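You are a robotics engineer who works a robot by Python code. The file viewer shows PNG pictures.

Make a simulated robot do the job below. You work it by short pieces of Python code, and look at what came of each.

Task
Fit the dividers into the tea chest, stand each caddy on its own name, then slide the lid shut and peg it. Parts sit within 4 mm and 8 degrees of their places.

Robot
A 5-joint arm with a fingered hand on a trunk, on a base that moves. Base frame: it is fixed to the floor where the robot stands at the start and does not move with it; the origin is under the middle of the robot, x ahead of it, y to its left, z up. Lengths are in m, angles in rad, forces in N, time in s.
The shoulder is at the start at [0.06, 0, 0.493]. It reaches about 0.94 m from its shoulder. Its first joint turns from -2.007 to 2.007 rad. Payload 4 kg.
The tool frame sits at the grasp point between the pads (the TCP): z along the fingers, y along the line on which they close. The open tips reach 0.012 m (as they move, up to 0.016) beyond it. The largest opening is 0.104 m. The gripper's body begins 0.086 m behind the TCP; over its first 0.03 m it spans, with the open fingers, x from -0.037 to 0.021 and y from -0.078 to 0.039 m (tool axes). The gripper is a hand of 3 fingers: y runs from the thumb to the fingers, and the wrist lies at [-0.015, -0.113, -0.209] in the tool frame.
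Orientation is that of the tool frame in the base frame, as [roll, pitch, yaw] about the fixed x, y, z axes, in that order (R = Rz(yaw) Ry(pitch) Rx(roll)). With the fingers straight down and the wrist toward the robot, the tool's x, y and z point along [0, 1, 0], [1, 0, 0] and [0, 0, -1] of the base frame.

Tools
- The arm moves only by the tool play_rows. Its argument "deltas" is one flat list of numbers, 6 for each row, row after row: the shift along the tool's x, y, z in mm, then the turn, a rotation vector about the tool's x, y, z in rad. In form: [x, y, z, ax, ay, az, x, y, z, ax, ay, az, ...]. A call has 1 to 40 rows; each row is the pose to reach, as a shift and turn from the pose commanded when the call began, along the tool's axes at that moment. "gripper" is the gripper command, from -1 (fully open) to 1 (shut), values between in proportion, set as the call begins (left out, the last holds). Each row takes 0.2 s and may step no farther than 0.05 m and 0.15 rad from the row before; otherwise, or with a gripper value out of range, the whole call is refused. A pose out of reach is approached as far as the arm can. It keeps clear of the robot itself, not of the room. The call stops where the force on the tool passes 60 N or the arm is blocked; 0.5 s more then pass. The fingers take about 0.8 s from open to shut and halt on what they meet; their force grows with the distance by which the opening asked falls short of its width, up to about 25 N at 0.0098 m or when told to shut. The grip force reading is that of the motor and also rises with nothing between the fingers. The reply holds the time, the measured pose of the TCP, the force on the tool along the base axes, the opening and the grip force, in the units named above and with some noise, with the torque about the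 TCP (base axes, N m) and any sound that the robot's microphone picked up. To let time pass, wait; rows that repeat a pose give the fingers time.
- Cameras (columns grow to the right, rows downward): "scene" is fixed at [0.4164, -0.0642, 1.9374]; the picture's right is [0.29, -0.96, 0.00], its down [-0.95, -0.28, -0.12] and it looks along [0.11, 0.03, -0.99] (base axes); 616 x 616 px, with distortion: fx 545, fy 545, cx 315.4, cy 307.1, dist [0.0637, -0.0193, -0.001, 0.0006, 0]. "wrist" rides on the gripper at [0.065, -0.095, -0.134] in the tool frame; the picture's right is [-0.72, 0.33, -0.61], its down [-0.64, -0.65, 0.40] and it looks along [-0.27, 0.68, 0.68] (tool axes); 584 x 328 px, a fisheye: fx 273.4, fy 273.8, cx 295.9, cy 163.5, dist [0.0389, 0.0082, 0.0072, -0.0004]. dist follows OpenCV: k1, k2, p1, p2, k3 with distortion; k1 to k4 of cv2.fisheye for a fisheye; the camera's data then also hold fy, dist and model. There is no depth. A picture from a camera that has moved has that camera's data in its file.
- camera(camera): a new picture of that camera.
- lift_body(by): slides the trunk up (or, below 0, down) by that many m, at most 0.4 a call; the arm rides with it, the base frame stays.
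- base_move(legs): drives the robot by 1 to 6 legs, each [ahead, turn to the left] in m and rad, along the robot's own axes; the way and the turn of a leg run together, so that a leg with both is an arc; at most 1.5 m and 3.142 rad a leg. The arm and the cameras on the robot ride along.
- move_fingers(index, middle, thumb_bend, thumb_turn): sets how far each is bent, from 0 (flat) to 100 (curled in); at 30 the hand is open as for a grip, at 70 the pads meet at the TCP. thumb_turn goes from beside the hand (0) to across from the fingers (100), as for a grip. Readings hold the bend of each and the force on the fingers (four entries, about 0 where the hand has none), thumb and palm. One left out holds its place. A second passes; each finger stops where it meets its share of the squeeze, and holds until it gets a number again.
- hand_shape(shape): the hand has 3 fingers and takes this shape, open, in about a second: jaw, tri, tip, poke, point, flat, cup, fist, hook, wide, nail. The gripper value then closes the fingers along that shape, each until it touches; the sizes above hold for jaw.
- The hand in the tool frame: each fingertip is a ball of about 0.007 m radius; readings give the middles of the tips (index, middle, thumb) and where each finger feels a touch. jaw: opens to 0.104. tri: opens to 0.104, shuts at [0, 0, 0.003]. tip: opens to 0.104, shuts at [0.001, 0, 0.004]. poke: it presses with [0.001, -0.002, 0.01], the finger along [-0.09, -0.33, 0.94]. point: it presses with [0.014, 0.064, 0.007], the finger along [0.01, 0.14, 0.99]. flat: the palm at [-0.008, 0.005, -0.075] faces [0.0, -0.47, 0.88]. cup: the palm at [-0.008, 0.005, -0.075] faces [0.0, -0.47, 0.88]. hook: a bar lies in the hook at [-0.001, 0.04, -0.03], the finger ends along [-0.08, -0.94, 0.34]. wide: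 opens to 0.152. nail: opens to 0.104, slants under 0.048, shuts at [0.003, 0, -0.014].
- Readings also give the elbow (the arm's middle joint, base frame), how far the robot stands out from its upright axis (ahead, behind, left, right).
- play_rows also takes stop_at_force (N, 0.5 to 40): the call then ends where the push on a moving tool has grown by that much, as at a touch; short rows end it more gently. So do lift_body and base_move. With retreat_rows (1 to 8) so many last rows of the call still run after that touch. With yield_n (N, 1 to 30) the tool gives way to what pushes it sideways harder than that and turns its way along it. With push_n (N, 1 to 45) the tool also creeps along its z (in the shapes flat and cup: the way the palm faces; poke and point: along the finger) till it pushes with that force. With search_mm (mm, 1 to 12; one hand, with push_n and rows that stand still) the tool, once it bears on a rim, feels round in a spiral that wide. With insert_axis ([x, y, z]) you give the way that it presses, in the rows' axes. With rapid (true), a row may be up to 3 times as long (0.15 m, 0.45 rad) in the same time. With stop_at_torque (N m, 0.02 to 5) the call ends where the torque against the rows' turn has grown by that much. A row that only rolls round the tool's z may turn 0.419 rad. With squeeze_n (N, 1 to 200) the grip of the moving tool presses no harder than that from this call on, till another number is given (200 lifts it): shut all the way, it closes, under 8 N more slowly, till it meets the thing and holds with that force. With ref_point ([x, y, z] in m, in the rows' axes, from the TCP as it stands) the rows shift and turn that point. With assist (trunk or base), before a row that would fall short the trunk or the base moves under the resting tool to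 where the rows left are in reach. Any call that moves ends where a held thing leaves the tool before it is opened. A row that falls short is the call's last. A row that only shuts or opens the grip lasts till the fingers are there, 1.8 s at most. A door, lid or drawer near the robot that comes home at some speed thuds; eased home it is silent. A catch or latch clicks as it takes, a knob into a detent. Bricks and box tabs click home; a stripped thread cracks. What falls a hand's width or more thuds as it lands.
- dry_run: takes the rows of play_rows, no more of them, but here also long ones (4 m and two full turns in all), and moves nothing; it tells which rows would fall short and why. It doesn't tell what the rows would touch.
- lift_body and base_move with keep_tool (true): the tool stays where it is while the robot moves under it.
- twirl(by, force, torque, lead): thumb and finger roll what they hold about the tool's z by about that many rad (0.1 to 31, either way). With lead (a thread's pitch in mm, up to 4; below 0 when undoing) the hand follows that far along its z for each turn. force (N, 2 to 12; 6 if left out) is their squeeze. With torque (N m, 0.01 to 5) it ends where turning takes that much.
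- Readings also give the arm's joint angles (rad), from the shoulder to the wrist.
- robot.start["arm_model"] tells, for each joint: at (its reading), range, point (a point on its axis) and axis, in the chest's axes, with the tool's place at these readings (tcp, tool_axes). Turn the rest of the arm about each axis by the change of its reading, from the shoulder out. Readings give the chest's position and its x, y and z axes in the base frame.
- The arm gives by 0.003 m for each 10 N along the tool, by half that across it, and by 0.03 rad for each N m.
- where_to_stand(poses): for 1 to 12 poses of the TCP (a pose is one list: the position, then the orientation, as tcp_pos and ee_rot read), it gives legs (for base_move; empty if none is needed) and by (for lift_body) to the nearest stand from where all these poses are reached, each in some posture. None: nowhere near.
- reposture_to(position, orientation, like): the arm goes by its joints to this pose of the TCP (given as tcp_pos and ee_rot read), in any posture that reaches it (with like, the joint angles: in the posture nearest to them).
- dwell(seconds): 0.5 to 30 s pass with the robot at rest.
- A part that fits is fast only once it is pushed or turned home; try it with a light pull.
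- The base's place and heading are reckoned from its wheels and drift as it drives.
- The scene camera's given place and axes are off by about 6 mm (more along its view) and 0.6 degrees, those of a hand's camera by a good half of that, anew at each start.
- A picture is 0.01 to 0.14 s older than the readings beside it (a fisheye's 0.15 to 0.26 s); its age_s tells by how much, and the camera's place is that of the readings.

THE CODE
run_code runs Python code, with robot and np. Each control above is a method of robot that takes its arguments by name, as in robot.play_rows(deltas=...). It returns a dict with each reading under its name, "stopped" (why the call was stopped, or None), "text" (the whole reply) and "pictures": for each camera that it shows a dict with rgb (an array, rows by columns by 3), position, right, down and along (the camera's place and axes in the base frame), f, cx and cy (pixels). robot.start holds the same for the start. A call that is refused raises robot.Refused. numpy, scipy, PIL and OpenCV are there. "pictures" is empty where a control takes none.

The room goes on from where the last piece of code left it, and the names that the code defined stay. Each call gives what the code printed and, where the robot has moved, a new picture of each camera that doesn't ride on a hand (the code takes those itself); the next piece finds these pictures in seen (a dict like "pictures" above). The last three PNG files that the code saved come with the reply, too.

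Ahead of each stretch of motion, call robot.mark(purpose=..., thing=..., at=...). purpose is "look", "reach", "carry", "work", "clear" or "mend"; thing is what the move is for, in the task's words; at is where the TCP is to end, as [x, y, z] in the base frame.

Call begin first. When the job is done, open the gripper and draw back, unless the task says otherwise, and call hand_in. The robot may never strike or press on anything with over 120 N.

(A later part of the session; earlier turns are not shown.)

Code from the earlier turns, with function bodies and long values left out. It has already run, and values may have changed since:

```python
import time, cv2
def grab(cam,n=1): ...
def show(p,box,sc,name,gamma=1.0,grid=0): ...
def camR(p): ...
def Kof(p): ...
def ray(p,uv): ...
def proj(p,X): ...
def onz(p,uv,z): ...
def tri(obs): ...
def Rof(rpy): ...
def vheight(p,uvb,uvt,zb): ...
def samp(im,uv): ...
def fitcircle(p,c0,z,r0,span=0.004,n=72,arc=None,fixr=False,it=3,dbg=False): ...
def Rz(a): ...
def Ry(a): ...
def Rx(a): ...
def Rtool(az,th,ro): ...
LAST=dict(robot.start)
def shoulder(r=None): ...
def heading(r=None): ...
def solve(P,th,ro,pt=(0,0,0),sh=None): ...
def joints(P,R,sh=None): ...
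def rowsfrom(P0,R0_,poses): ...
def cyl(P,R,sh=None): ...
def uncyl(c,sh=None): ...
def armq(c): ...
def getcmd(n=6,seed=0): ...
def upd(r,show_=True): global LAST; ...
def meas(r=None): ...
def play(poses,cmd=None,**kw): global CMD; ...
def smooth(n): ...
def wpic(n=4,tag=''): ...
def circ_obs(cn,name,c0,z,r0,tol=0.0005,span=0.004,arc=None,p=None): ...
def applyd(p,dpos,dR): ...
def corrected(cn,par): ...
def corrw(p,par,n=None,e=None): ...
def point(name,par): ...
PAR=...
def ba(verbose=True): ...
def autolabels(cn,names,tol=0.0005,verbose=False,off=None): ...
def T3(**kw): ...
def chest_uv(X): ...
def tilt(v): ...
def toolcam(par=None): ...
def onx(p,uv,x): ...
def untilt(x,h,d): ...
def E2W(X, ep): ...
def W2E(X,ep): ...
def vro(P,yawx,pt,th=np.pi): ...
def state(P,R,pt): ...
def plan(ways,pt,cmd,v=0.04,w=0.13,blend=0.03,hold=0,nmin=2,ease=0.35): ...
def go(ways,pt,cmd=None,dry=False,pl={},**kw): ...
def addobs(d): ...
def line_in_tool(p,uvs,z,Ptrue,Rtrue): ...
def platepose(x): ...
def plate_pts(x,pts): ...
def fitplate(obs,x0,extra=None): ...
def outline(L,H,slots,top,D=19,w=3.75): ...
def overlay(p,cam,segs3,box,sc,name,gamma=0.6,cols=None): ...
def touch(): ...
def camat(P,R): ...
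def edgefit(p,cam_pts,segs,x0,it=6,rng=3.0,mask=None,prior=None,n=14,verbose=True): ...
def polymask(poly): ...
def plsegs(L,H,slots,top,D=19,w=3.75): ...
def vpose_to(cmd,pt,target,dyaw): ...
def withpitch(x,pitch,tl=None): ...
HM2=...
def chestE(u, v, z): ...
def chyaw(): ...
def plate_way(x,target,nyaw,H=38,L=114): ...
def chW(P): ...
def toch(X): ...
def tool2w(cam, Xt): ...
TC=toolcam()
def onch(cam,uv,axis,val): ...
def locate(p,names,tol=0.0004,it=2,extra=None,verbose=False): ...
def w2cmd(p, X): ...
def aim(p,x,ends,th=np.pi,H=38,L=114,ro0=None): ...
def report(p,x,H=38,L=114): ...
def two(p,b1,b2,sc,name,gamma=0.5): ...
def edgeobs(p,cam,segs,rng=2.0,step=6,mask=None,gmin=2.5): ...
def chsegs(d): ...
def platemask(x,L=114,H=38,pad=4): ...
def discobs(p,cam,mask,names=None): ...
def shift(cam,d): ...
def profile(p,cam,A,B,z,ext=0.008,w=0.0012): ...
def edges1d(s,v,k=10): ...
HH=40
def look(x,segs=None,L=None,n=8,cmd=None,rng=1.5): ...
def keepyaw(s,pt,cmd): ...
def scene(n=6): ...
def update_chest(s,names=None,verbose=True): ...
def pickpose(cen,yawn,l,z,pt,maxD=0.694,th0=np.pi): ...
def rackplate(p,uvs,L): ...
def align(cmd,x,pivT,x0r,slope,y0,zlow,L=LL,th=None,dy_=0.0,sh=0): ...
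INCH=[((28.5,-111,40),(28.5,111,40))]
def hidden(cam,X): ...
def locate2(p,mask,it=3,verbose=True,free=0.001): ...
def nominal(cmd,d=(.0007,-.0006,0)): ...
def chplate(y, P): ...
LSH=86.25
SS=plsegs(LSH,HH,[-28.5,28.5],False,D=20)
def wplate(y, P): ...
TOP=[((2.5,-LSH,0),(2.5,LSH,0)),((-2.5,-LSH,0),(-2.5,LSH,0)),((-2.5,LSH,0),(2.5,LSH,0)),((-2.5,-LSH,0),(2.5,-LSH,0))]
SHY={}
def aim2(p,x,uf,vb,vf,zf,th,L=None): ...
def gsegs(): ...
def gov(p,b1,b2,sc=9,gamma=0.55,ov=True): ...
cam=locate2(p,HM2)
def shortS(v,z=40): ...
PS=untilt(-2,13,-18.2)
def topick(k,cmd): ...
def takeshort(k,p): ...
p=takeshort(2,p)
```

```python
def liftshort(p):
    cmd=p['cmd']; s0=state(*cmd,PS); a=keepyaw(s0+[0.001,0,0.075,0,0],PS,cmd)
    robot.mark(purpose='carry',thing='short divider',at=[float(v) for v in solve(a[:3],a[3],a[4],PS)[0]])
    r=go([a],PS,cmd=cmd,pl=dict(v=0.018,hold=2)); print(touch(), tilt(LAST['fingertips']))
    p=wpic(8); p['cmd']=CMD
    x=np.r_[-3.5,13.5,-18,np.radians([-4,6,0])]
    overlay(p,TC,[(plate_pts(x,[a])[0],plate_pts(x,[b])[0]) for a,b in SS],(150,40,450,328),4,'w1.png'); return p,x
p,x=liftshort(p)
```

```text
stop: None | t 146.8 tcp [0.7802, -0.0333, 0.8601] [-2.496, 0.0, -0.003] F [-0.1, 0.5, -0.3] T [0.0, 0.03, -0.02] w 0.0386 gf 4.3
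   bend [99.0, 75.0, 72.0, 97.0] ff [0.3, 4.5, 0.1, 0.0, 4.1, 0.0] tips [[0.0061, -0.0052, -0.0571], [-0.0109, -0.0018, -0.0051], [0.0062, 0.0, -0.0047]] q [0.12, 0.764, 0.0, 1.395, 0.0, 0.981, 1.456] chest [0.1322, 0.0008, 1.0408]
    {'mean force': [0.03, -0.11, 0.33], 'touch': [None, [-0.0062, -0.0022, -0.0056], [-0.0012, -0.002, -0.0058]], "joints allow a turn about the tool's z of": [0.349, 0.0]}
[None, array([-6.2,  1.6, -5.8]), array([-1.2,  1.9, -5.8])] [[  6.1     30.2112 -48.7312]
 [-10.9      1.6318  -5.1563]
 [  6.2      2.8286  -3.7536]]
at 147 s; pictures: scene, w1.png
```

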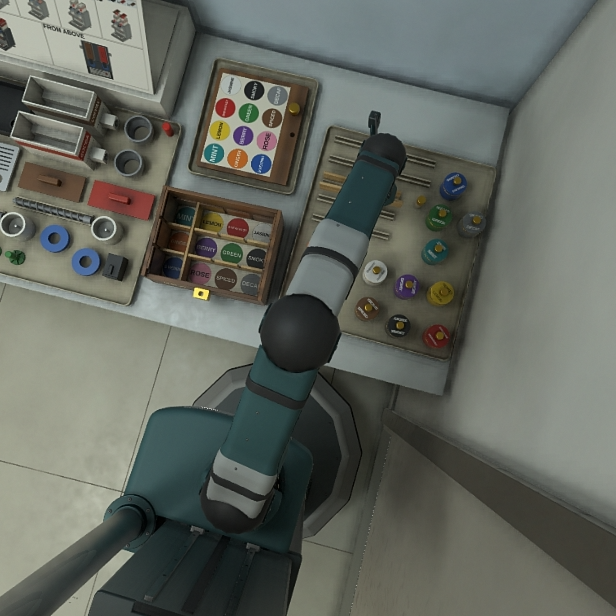

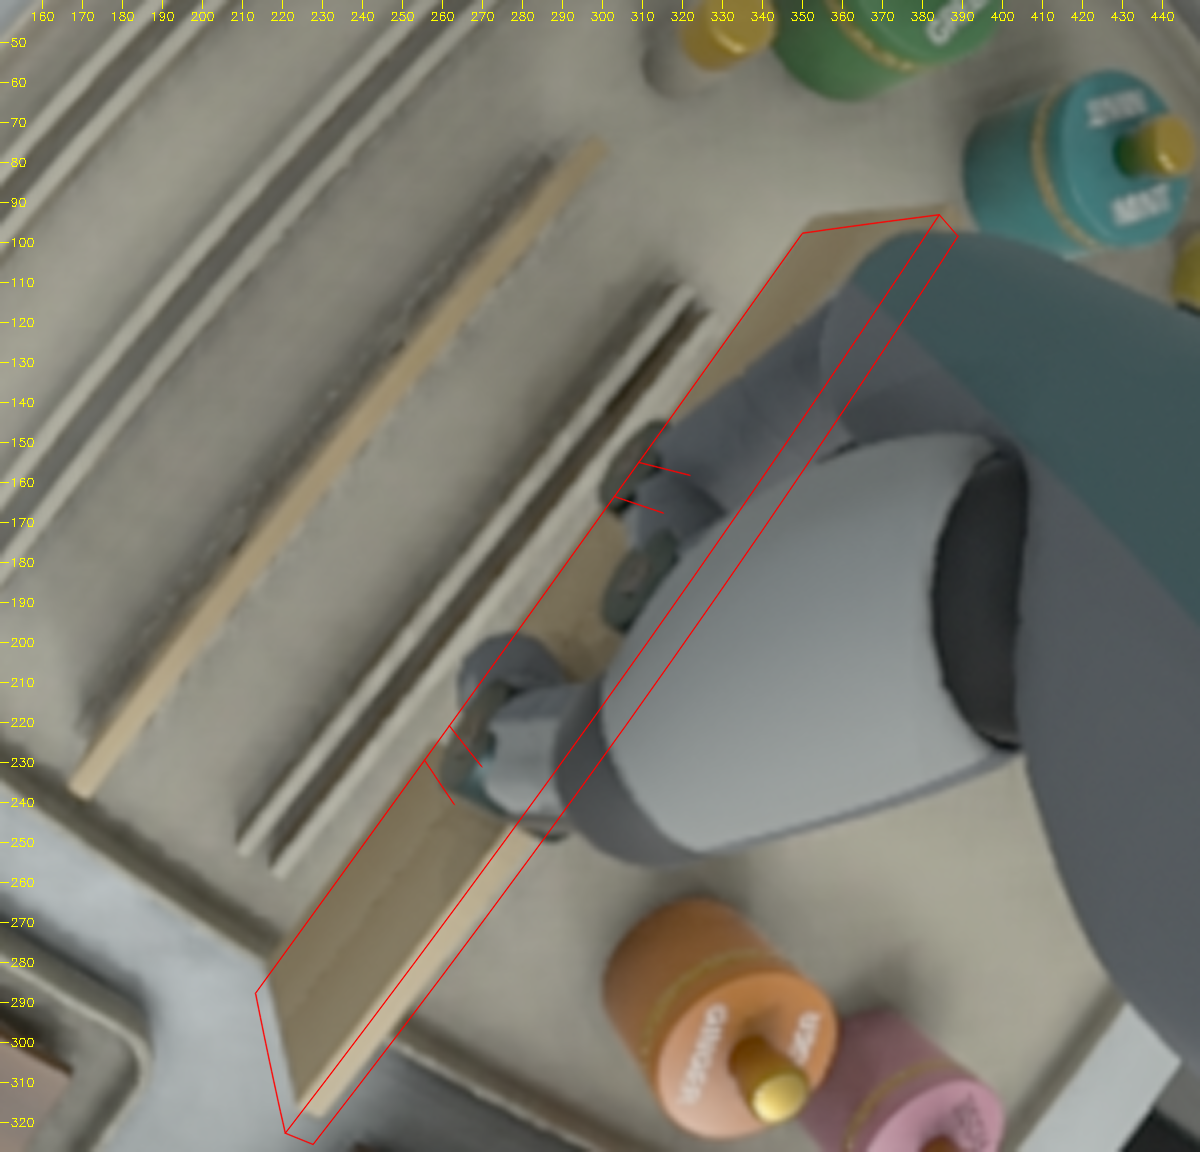

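```python
x=fitplate([((2.5,LSH,40),(352.3,93.7)),((2.5,LSH,0),(385.5,90.5)),((2.5,-LSH,40),(216,280.5)),((2.5,-LSH,0),(222.7,316)),((-2.5,-LSH,0),(229.5,319))],x)
x=edgefit(p,lambda y,P:proj(TC,plate_pts(y,P)),SS,x,mask=HM2,rng=1.5,n=25); print(x[:3],np.degrees(x[3:]))
overlay(p,TC,[(plate_pts(x,[a])[0],plate_pts(x,[b])[0]) for a,b in SS],(150,40,450,328),4,'w1.png')
update_chest(scene()); print(PAR['CH'])
```

```text
pos [ -3.5359  14.7048 -15.6381] deg [-4.9032  6.4326 -2.6979] sd [0.2436 0.7689 0.3469] [0.3862 0.5356 0.7304] res [-0.2 -0.1  0.2  0.1  0.1  0.5 -0.  -0.  -0.1 -0.4]
edgefit n 115 / 283 med 0.07
[ -3.7903  15.7704 -16.2308] [-4.4684  7.1831 -1.9944]
chest 2 moved mm [2.3 2.7] deg 0.94 res 0.09
[0.6004 0.2117 0.7702 0.0771 0.0571]
at 147 s; pictures: w1.png
```

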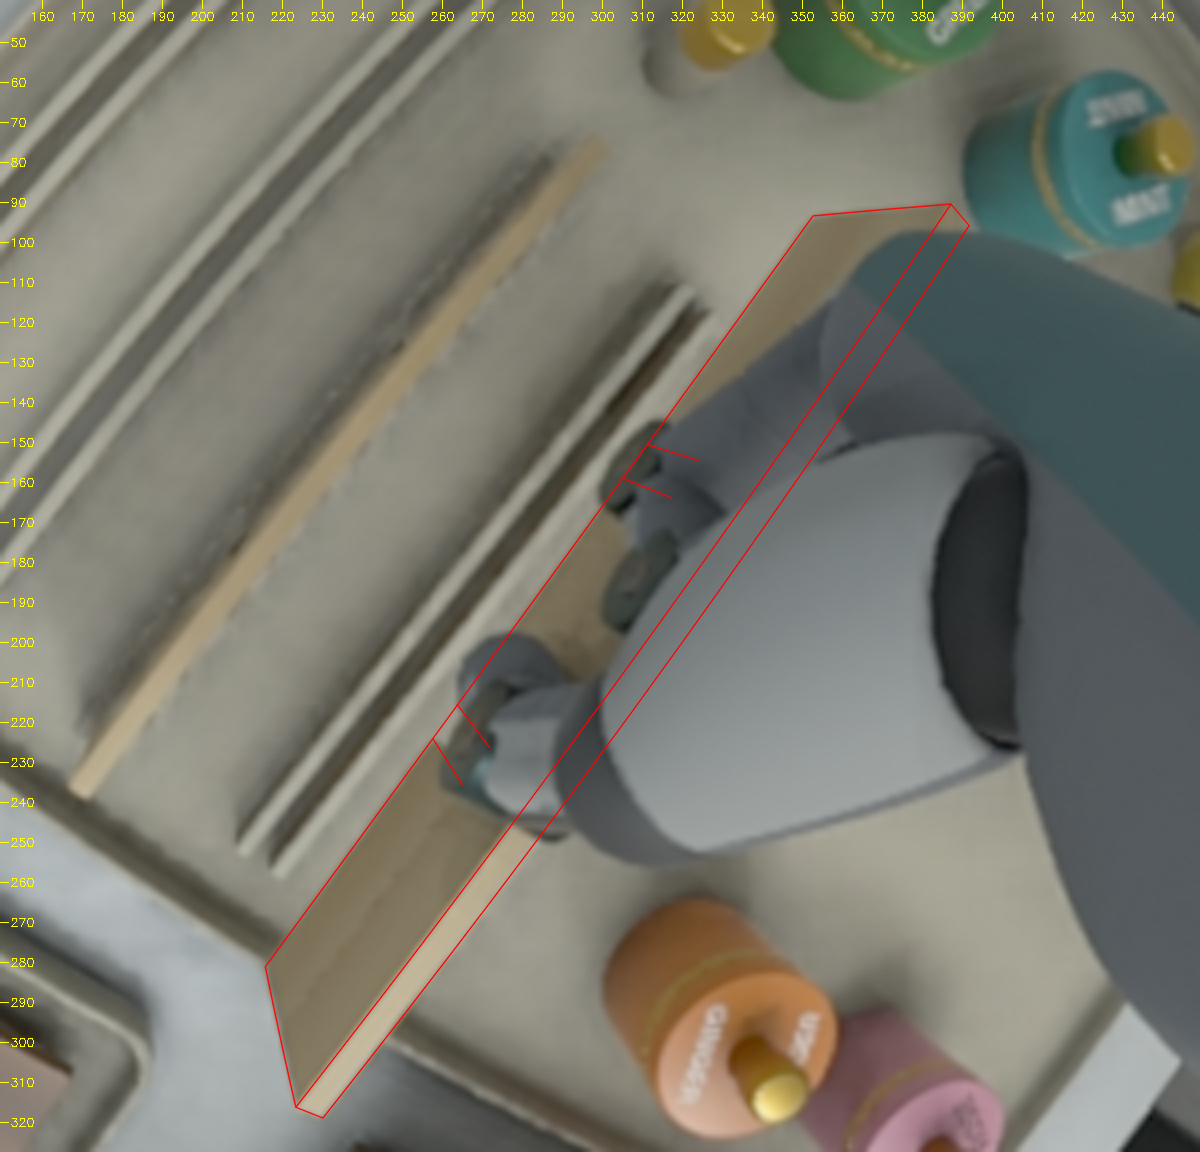

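```python
def carryshort(p,x,V):
    cmd=p['cmd']
    g,pt=aim(nominal(cmd,(.0004,-.0006,0)),x,[(LSH-1.2,V,86),(-LSH-1.2,V,86)],np.pi,HH,LSH,ro0=0.5)
    s0=state(*cmd,pt); a=s0+[-0.018,0.02,0.04,0,-0.09]; b=g+[0,0,0.022,0,0]
    robot.mark(purpose='carry',thing='short divider',at=[float(v) for v in solve(g[:3]-[0,0,0.055],g[3],g[4],pt)[0]])
    r=go([a,b,g],pt,cmd=cmd,pl=dict(v=0.034,w=0.12,blend=[0.03,0.03],hold=2)); print(touch())
    p,x=look(x,SS,LSH); x=edgefit(p,lambda y,P:proj(TC,plate_pts(y,P)),SS,x,mask=HM2,rng=1.5,n=25); p['q']=report(p,x,HH,LSH)
    ov(p,x); return p,x
def ov(p,x): overlay(p,TC,[(plate_pts(x,[a])[0],plate_pts(x,[b])[0]) for a,b in SS],(180,50,420,328),5,'w1.png')
p,x=carryshort(p,x,0)
```

```text
stop: None | t 151.1 tcp [0.582, 0.2099, 0.8799] [-2.496, 0.001, 1.577] F [0.3, 0.3, 0.2] T [0.0, 0.05, 0.01] w 0.0392 gf 4.0
   bend [100.0, 75.0, 72.0, 97.0] ff [0.0, 4.1, 0.1, 0.0, 4.1, 0.0] tips [[0.005, -0.004, -0.0574], [-0.0114, -0.0042, -0.005], [0.0062, 0.0, -0.0047]] q [-0.428, 0.459, 0.0, 1.864, 0.0, 0.822, 0.421] chest [0.1322, 0.0008, 1.0408]
    {'mean force': [-0.15, 0.12, -0.74], 'touch': [None, [-0.0063, -0.0032, -0.0044], [-0.0008, -0.0032, -0.0064]], "joints allow a turn about the tool's z of": [0.0, 0.0]}
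[None, array([-6.3,  0.1, -5.4]), array([-0.8,  1.3, -7. ])]
locate discs 7 edges 125 med 0.14 d mm [1.4 0.1 0. ] deg [-0.25  0.03  0.09] chest [-0.2  0.2] -0.1
hand [ -1.3  19.7 -21.7] [-1.6  3.7  1.1] bottom [[88.3, -3.4, 89.5], [-84.1, 3.6, 93.1]] top [[89.0, -5.8, 129.5], [-83.4, 1.2, 133.0]]
edgefit n 104 / 283 med 0.09
hand [ -1.3  19.7 -21.7] [-1.6  3.7  1.1] bottom [[88.3, -3.4, 89.5], [-84.1, 3.6, 93.1]] top [[89.0, -5.8, 129.5], [-83.3, 1.2, 133.0]]
at 151 s; pictures: scene, w1.png
```

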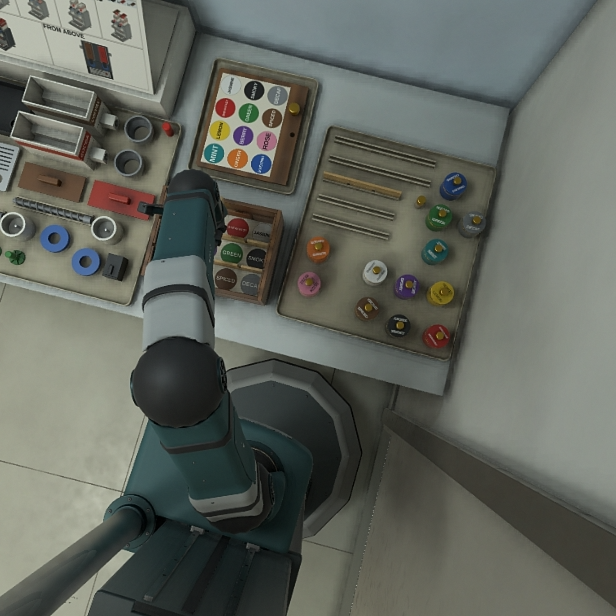

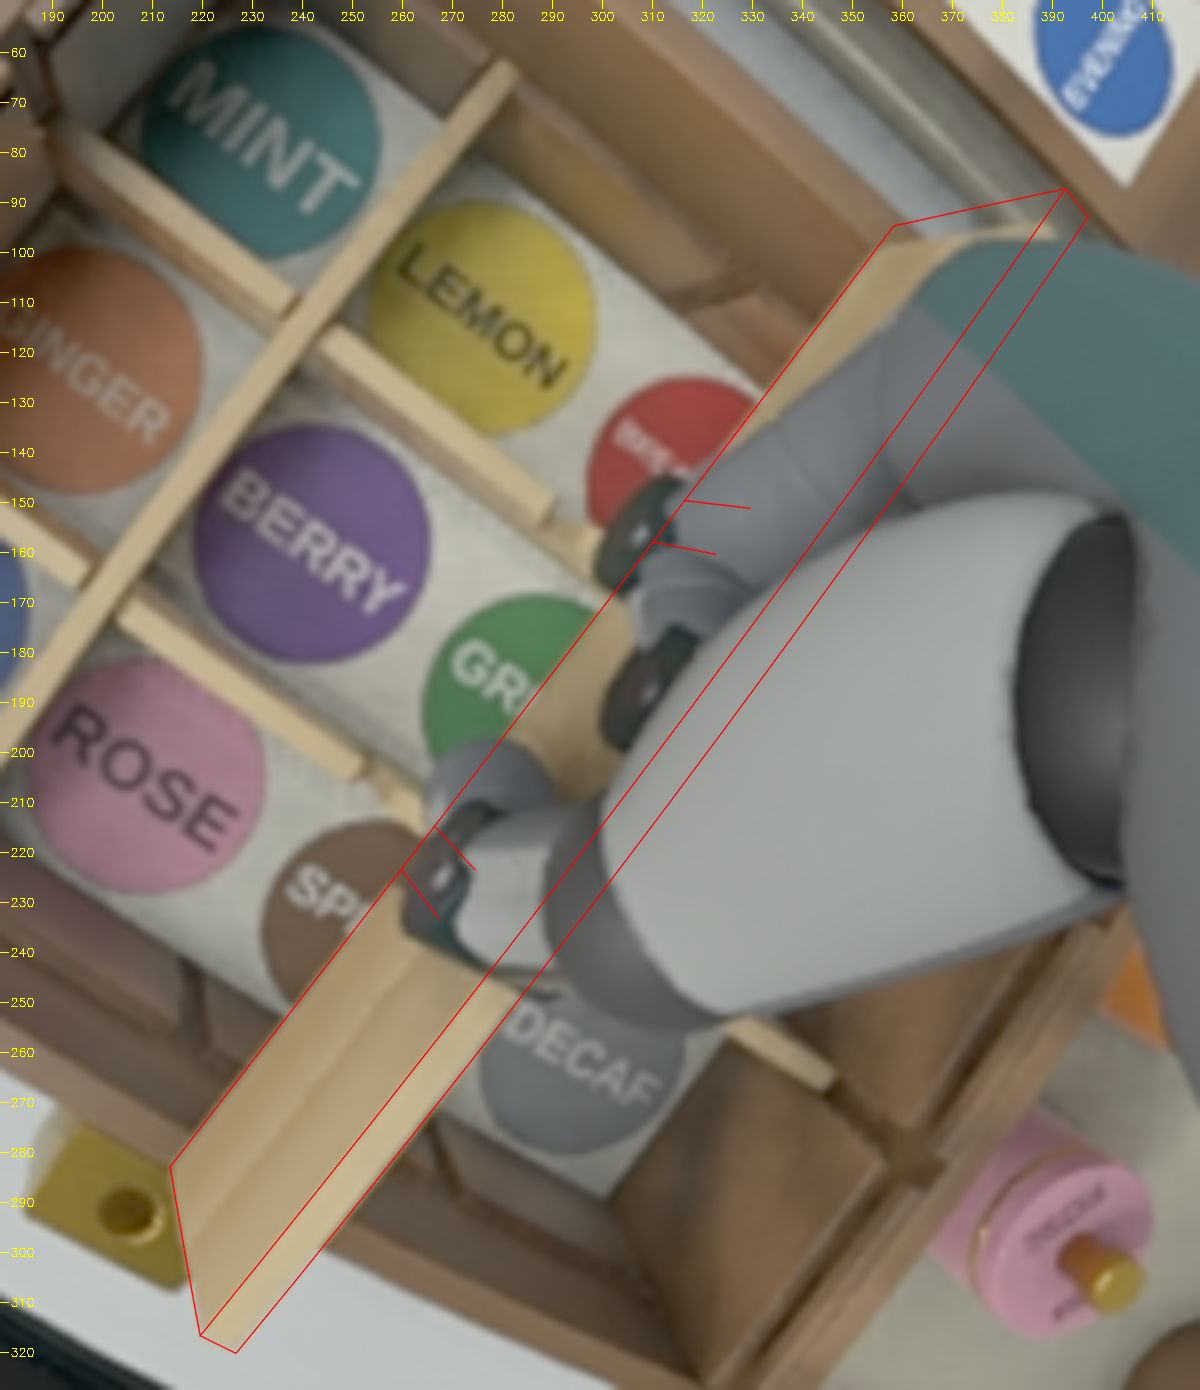

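```python
def escore(p,x,segs):
    im=p['rgb']; sc=[]
    for a,b in segs:
        n=max(6,int(np.linalg.norm(np.subtract(a,b))/1.5)); P=np.linspace(a,b,n+2)[1:-1]; D=np.subtract(b,a)/np.linalg.norm(np.subtract(a,b))
        uv=proj(TC,plate_pts(x,P)); t=proj(TC,plate_pts(x,P+0.3*D))-uv; t/=np.linalg.norm(t,axis=1,keepdims=True); nr=np.c_[-t[:,1],t[:,0]]
        ok=~HM2(uv)&(uv[:,1]<325)
        g=np.linalg.norm(samp(im,uv+0.7*nr)-samp(im,uv-0.7*nr),axis=1)
        sc.append(np.minimum(g[ok],25).sum())
    return np.sum(sc)
SSE=[s_ for s_ in SS if not (abs(s_[0][1])<40 and s_[0][1]==s_[1][1])]
def robfit(p,x,n=24,seed=0):
    rng=np.random.default_rng(seed); best=[]
    for i in range(n):
        x0=x+(rng.normal(0,1,6)*[0.7,2.0,1.0,0.025,0.02,0.03] if i else 0)
        try: y=edgefit(p,lambda y,P:proj(TC,plate_pts(y,P)),SSE,x0,mask=HM2,rng=3.0,it=5,n=25,verbose=False,prior=lambda y:(y-x)/np.array([3,6,4,.1,.1,.15])*0.3)
        except Exception as e: continue
        best.append((escore(p,y,SSE),y))
    best.sort(key=lambda a:-a[0]); y=best[0][1]
    y=edgefit(p,lambda y,P:proj(TC,plate_pts(y,P)),SSE,y,mask=HM2,rng=1.5,it=4,n=25,verbose=False)
    print('scores',[int(b[0]) for b in best[:6]]); return y
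x=robfit(p,np.r_[-3.8,15.8,-16.2,np.radians([-4.5,7.2,-2])]); p['q']=report(p,x,HH,LSH); ov(p,x)
```

```text
scores [3931, 3931, 3931, 3903, 3896, 3896]
hand [ -0.8  20.4 -23. ] [-1.6  3.5  1.1] bottom [[88.9, -3.1, 90.8], [-83.4, 4.0, 94.2]] top [[89.6, -5.4, 130.7], [-82.7, 1.7, 134.2]]
at 151 s; pictures: w1.png
```

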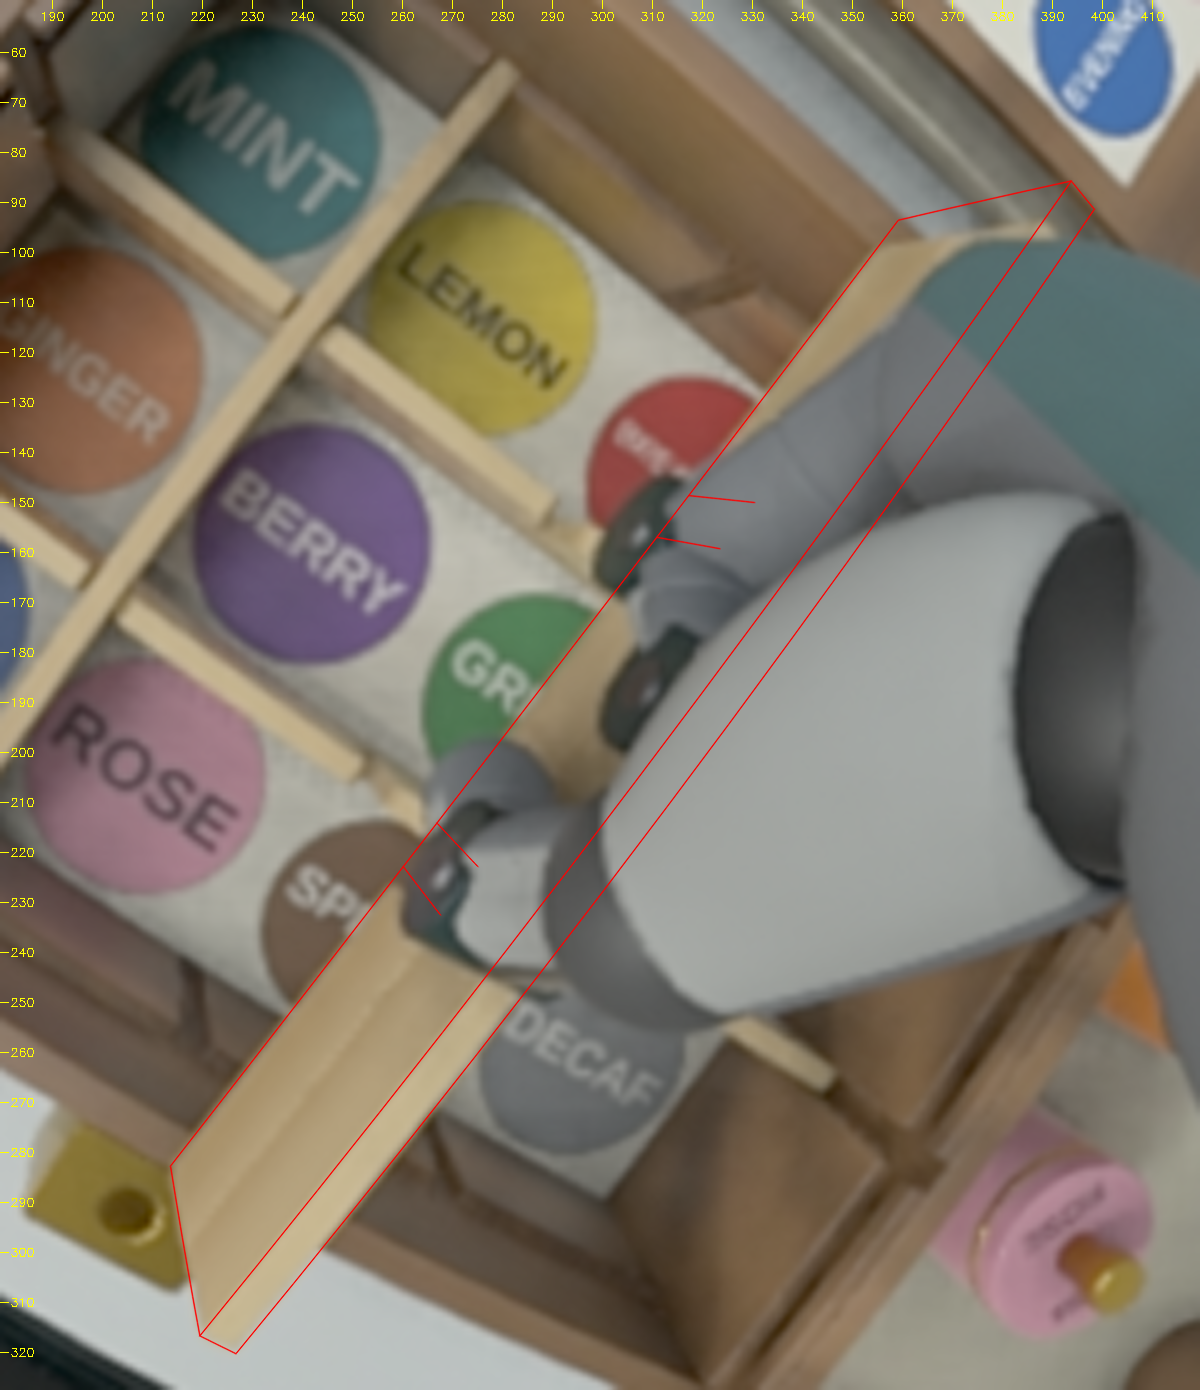

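```python
two(p,(330,75,410,135),(195,268,275,328),9,'w2.png',0.8)
x=fitplate([((2.5,LSH,40),(354.9,98.2)),((2.5,LSH,0),(388.3,94.3)),((2.5,-LSH,40),(213.6,282.8)),((2.5,-LSH,0),(219.6,316.5)),((-2.5,-LSH,0),(226.6,320))],x)
_HM2=HM2
add=polymask([(335,128),(358,108.5),(364,101.5),(371,97.5),(380,95.7),(396,95.7),(400,80),(335,80)]) if False else None
mk_=np.zeros((328,584),np.uint8); cv2.fillPoly(mk_,[np.array([(335,124),(355,108),(362,100),(369,96.5),(378,95),(396,95),(400,80),(335,80)]).astype(np.int32)],1)
HMS=lambda uv:_HM2(uv)&~(mk_[np.clip(np.round(uv[:,1]).astype(int),0,327),np.clip(np.round(uv[:,0]).astype(int),0,583)]>0)
def pinchprior(y,x0=-3.6):
    c,R=platepose(y); return ((np.array([x0,1,-6])-c*1000)@R[:,0])/0.25
def fitshort(p,x,rng=1.5): return edgefit(p,lambda y,P:proj(TC,plate_pts(y,P)),SSE,x,mask=HMS,rng=rng,it=6,n=40,verbose=False,prior=lambda y:[0.4*pinchprior(y)])
x=fitshort(p,x); print(pinchprior(x)*0.25); p['q']=report(p,x,HH,LSH); ov(p,x)
```

```text
pos [ -3.9708  15.3603 -16.5869] deg [-2.5022  5.213  -0.7792] sd [0.2482 0.7616 0.343 ] [0.3678 0.5212 0.71  ] res [-0.1  0.2  0.1 -0.1  0.1 -0.2  0.1  0.3 -0.1 -0.1]
-0.4133965685684262
hand [ -3.6  17.  -16.9] [-1.8  4.6  0.8] bottom [[85.6, -4.7, 85.2], [-86.8, 2.0, 87.8]] top [[86.1, -7.7, 125.0], [-86.3, -1.1, 127.7]]
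at 151 s; pictures: w2.png, w1.png
```

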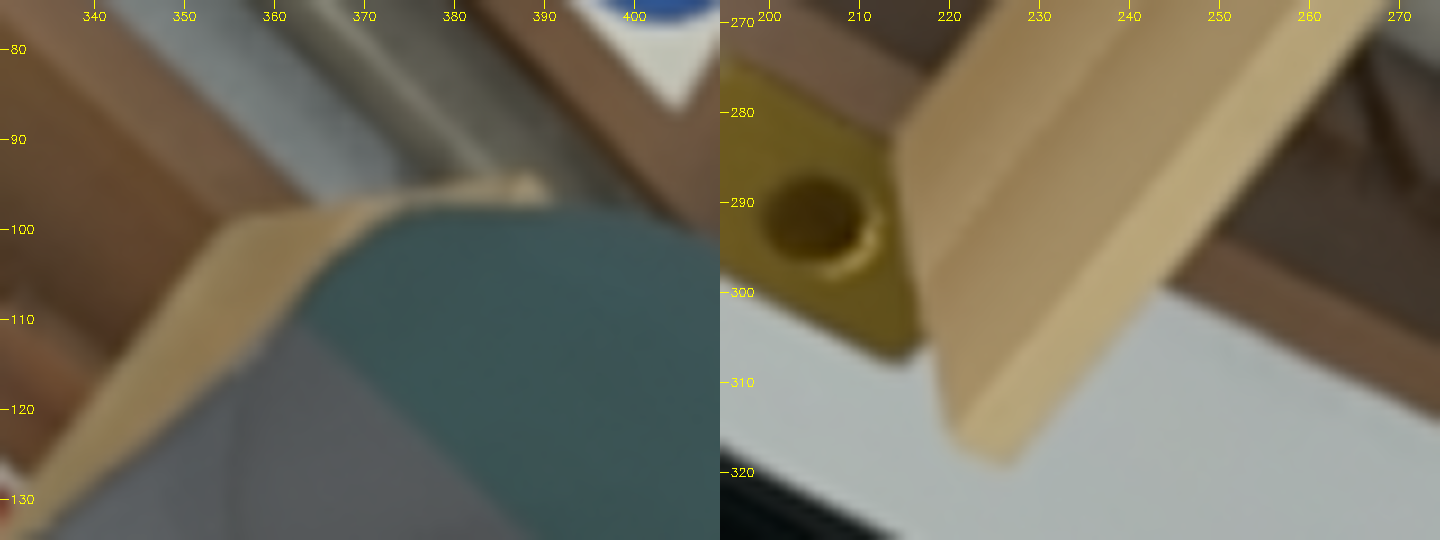

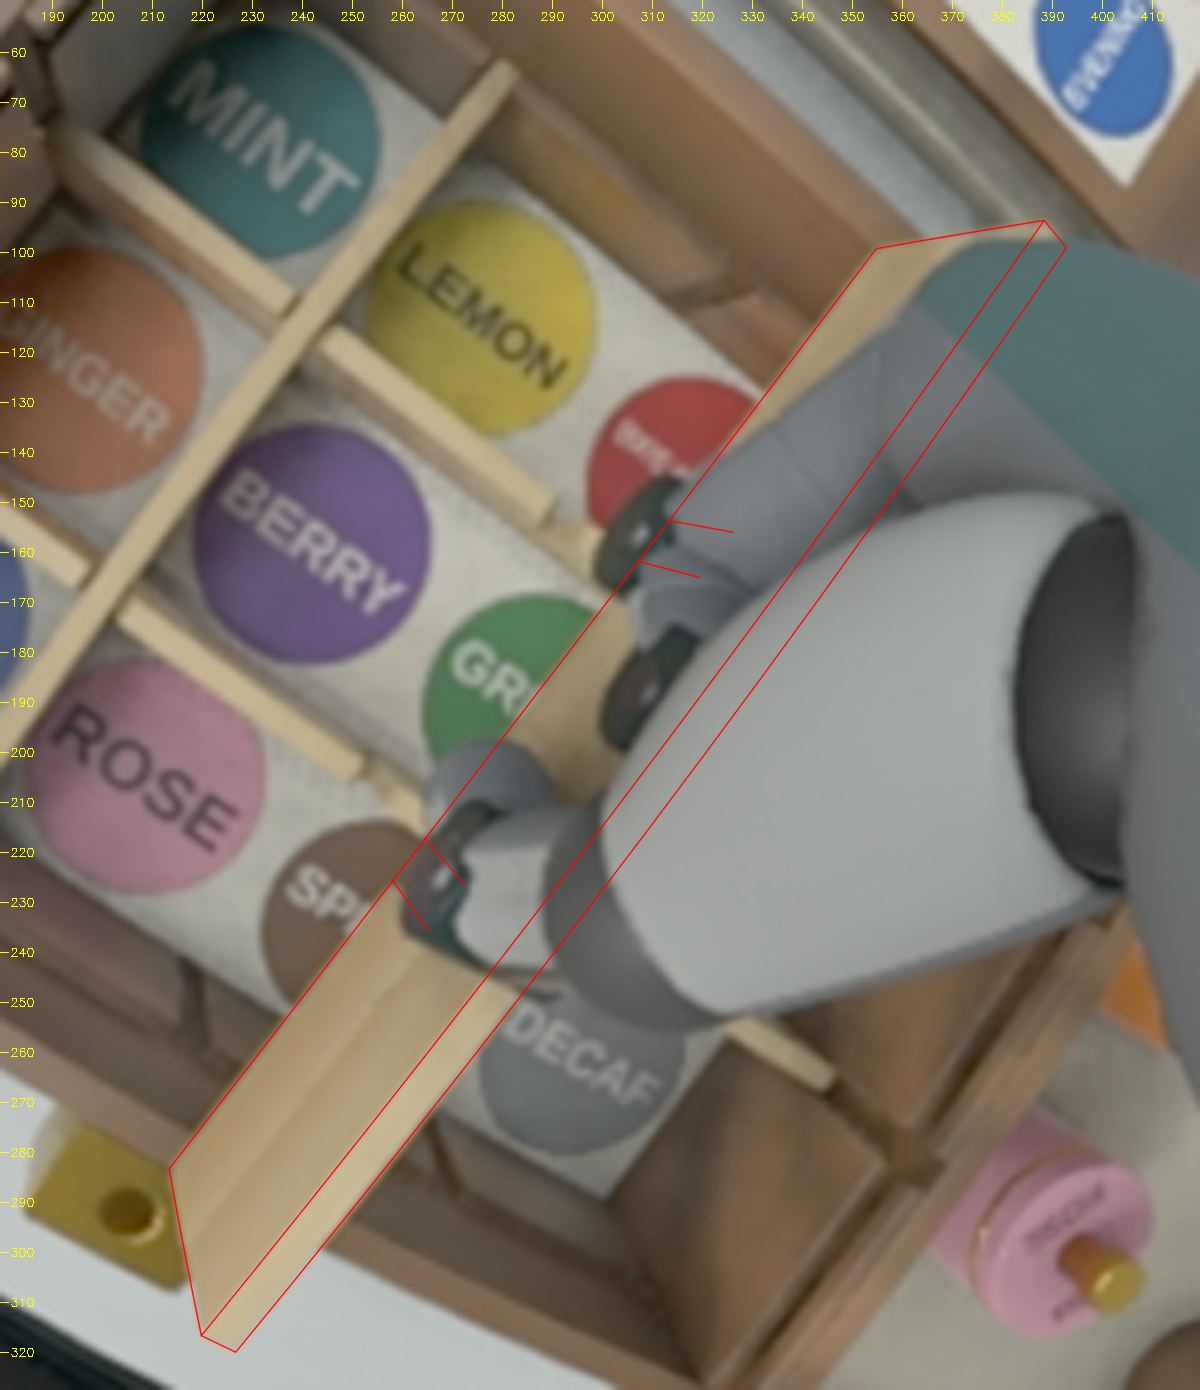

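```python
def look2(x,n=8):
    p=wpic(n); p['cmd']=(getcmd()[:2] if LAST['stopped'] else CMD)
    c=[]
    rng=np.random.default_rng(1)
    for i in range(8):
        y=fitshort(p,x+(rng.normal(0,1,6)*[0.3,1.0,0.6,0.02,0.015,0.025] if i else 0),2.5); c.append((escore2(p,y),y))
    c.sort(key=lambda a:-a[0]); x=fitshort(p,c[0][1]); print([int(a[0]) for a in c])
    pm=platemask(x,LSH,HH); locate2(p,lambda uv:HM2(uv)|pm(uv)); p['q']=report(p,x,HH,LSH); p['x']=x; ov(p,x); return p,x
def escore2(p,y):
    global HM2
    HM2=HMS
    try: return escore(p,y,SSE)
    finally: HM2=_HM2
TH=np.pi-np.radians(0.5); V=0
g1,pt=aim2(p,x,-87.2,V,V,80,TH); g2,_=aim2(p,x,-85.8,V,V,74,TH); g3,_=aim2(p,x,-85.8,V,V,64,TH); g4,_=aim2(p,x,-86.2,V,V,45.5,TH)
r=go([g1,g2,g3,g4],pt,cmd=p['cmd'],pl=dict(v=0.005,w=0.03,blend=0.002,hold=2),stop_at_force=3.5); print(touch())
p,x=look2(x)
```

```text
back z 78.9 pitch 0.4 tilt 4.8
back z 72.9 pitch 0.4 tilt 4.8
back z 62.9 pitch 0.4 tilt 4.8
back z 44.4 pitch 0.4 tilt 4.8
stop: None | t 154.3 tcp [0.5829, 0.2108, 0.8382] [-2.501, -0.002, 1.611] F [0.8, -0.3, -0.7] T [0.01, 0.03, 0.0] w 0.0392 gf 4.3
   bend [100.0, 75.0, 72.0, 97.0] ff [0.0, 4.1, 0.0, 0.0, 4.1, 0.1] tips [[0.005, -0.004, -0.0574], [-0.0114, -0.0042, -0.005], [0.0062, 0.0, -0.0047]] q [-0.431, 0.536, 0.0, 1.881, 0.0, 0.719, 0.391] chest [0.1322, 0.0009, 1.0408]
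    {'mean force': [-0.24, 0.24, -0.26], 'touch': [None, [-0.006, -0.0041, -0.0053], [-0.0007, -0.0027, -0.0063]], "joints allow a turn about the tool's z of": [0.0, 0.0]}
[None, array([-6. , -0.1, -6.7]), array([-0.7,  1.6, -6.7])]
[4339, 4339, 4339, 4339, 4339, 4339, 4339, 2316]
locate discs 7 edges 101 med 0.13 d mm [ 1.8 -0.4 -0.4] deg [-0.18  0.07 -0.08] chest [ 0.2 -0.4] 0.05
hand [ -3.6  16.5 -16.8] [-1.9  4.6  0.5] bottom [[86.3, -0.1, 44.3], [-86.2, 0.1, 44.5]] top [[86.4, -3.4, 84.2], [-86.1, -3.1, 84.4]]
at 154 s; pictures: scene, w1.png
```

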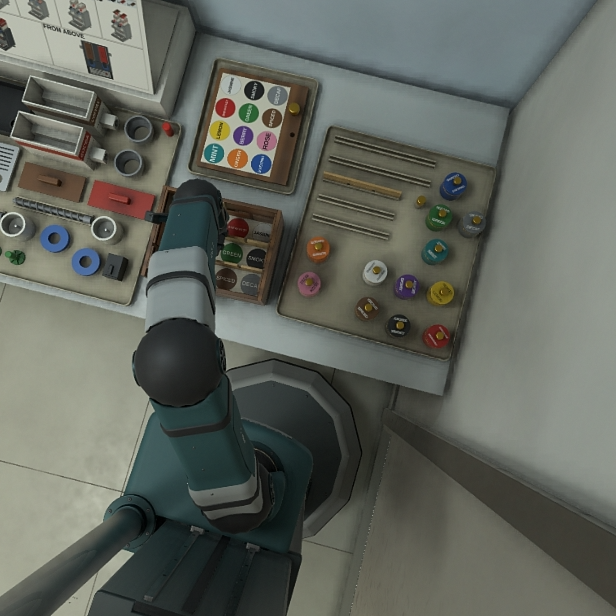

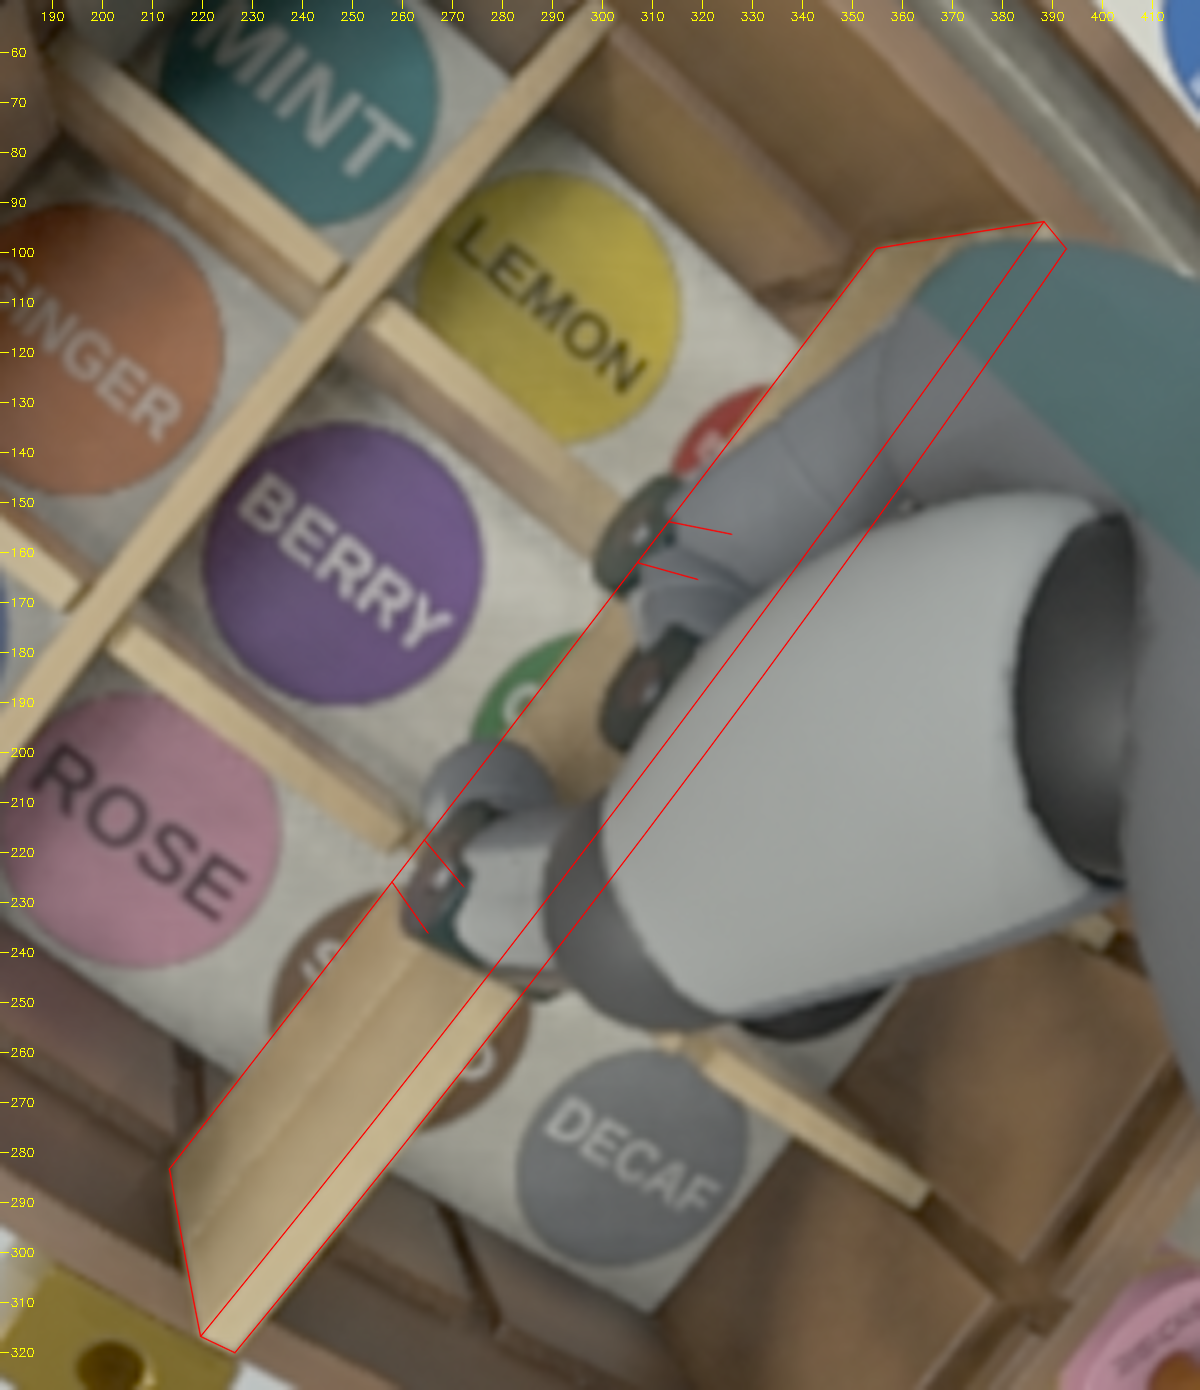

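```python
g,pt=aim2(p,x,-86.2,V+0.1,V+0.2,26,TH)
r=go([g],pt,cmd=p['cmd'],pl=dict(v=0.005,w=0.03,hold=2),stop_at_force=3); print(touch())
p,x=look2(x)
```

```text
back z 26.0 pitch -0.0 tilt 4.8
stop: None | t 156.1 tcp [0.583, 0.2113, 0.8191] [-2.501, -0.002, 1.611] F [-0.7, 0.2, -0.6] T [0.0, 0.04, 0.01] w 0.0392 gf 4.0
   bend [100.0, 75.0, 72.0, 97.0] ff [0.0, 4.1, 0.0, 0.0, 3.9, 0.0] tips [[0.005, -0.004, -0.0574], [-0.0114, -0.0042, -0.005], [0.0062, 0.0, -0.0047]] q [-0.433, 0.572, 0.0, 1.885, 0.0, 0.677, 0.393] chest [0.1322, 0.0009, 1.0408]
    {'mean force': [0.08, -0.28, -0.34], 'touch': [None, [-0.006, -0.0036, -0.0051], [-0.0009, -0.0025, -0.0054]], "joints allow a turn about the tool's z of": [0.0, 0.0]}
[None, array([-6. ,  0.2, -6.2]), array([-0.9,  1.3, -5.8])]
[4028, 4028, 4028, 4028, 4028, 4028, 4028, 2217]
locate discs 5 edges 95 med 0.13 d mm [ 1.  -0.3 -0.5] deg [-0.24  0.02 -0.07] chest [-0.3 -0.2] 0.07
hand [ -3.5  16.7 -16.9] [-1.9  4.   0.6] bottom [[86.0, 0.1, 25.7], [-86.5, 0.3, 26.3]] top [[86.1, -2.7, 65.6], [-86.3, -2.4, 66.2]]
at 156 s; pictures: scene, w1.png
```

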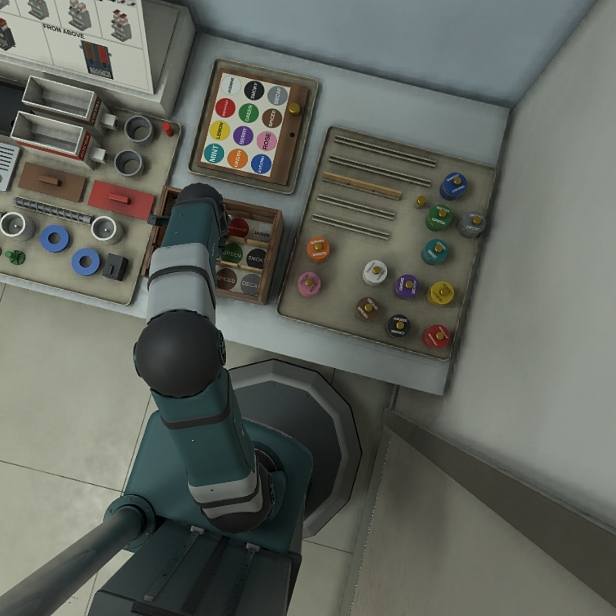

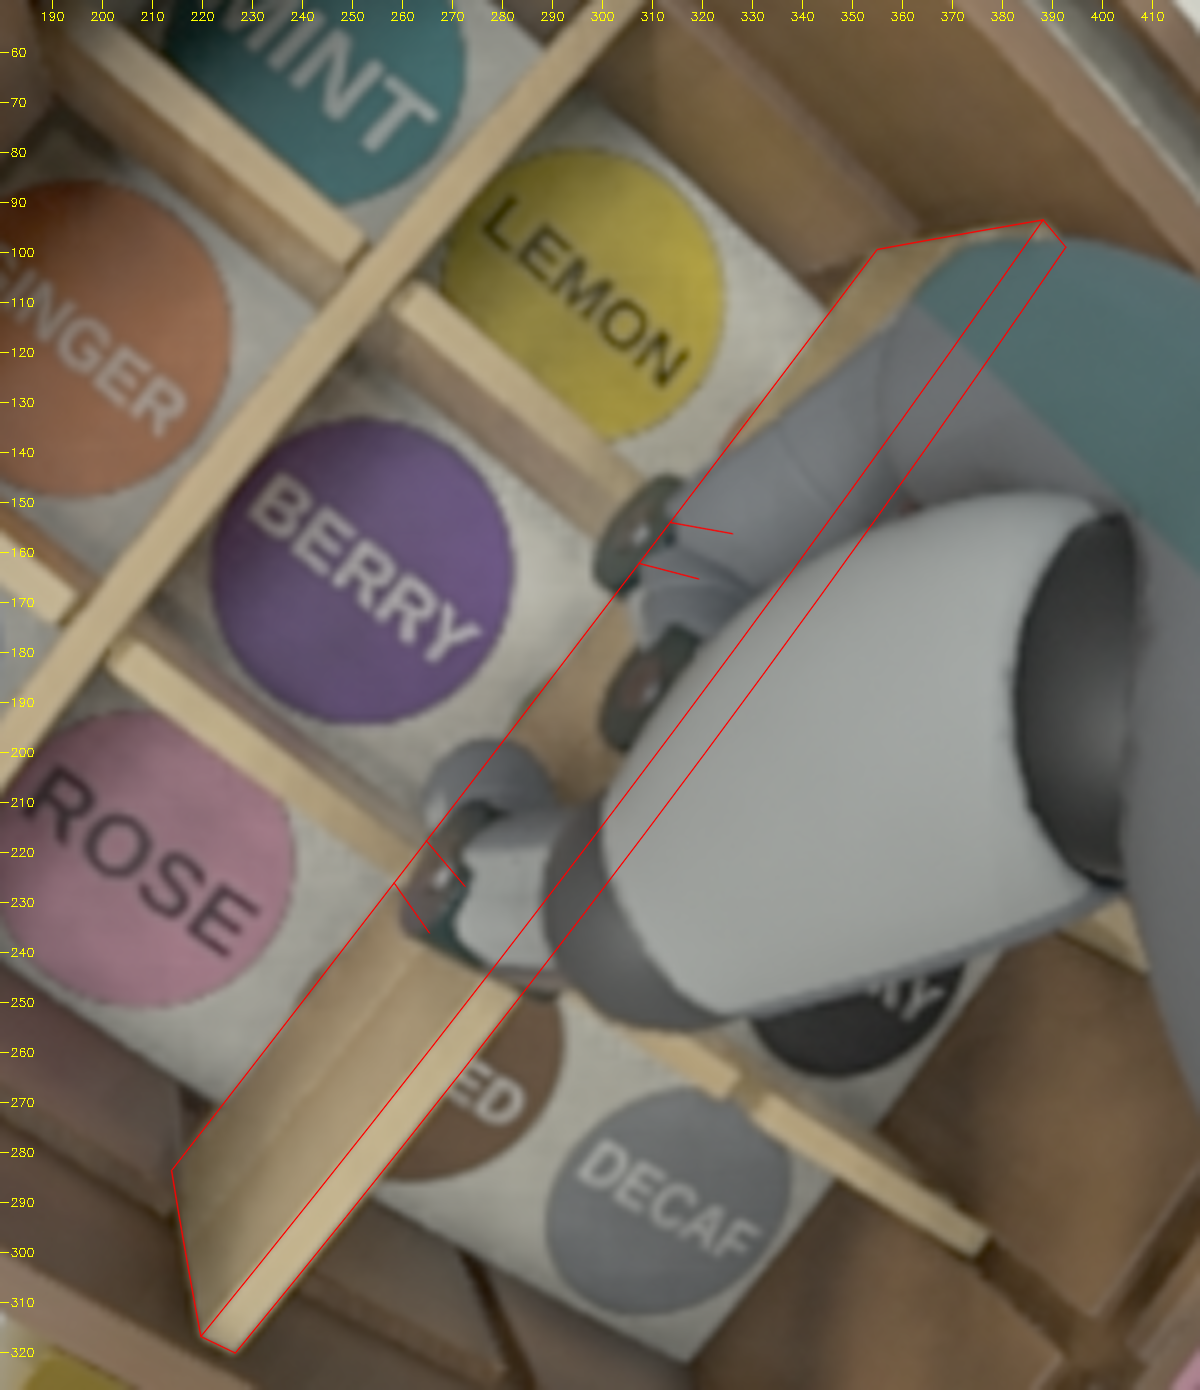

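```python
robot.mark(purpose='clear',thing='short divider',at=LAST['tcp_pos'])
r=upd(robot.move_fingers(thumb_bend=75,thumb_turn=86)); print(touch(),tilt(LAST['fingertips']))
p=wpic(6); p['cmd']=getcmd()[:2]; cam=locate2(p,HM2)
overlay(p,cam,shortS(0),(180,50,420,328),5,'w1.png')
```

```text
stop: None | t 157.4 tcp [0.5831, 0.2111, 0.8191] [-2.502, -0.003, 1.613] F [-0.3, 0.0, -0.6] T [-0.03, 0.02, 0.03] w 0.0398 gf 0.6
   bend [100.0, 76.0, 80.0, 87.0] ff [0.8, 0.9, 0.1, 0.0, 0.0, 0.1] tips [[0.0047, -0.005, -0.0586], [-0.0093, -0.0069, -0.0051], [0.0178, 0.0048, -0.0051]] q [-0.433, 0.572, 0.0, 1.885, 0.0, 0.677, 0.391] chest [0.1323, 0.0008, 1.0408]
    {'mean force': [0.4, -0.02, -0.2], 'touch': [[0.0018, 0.0219, -0.036], [-0.0039, -0.0065, -0.0048], None]}
[array([  1.8,  39.2, -15.6]), array([-3.9, -2.3, -7.7]), None] [[  4.7     31.2736 -49.8088]
 [ -9.3     -2.4413  -8.2256]
 [ 17.8      6.9027  -1.1843]]
locate discs 5 edges 98 med 0.15 d mm [ 0.5 -0.3  0.2] deg [-0.21 -0.   -0.04] chest [0.1 0. ] -0.01
at 157 s; pictures: scene, w1.png
```

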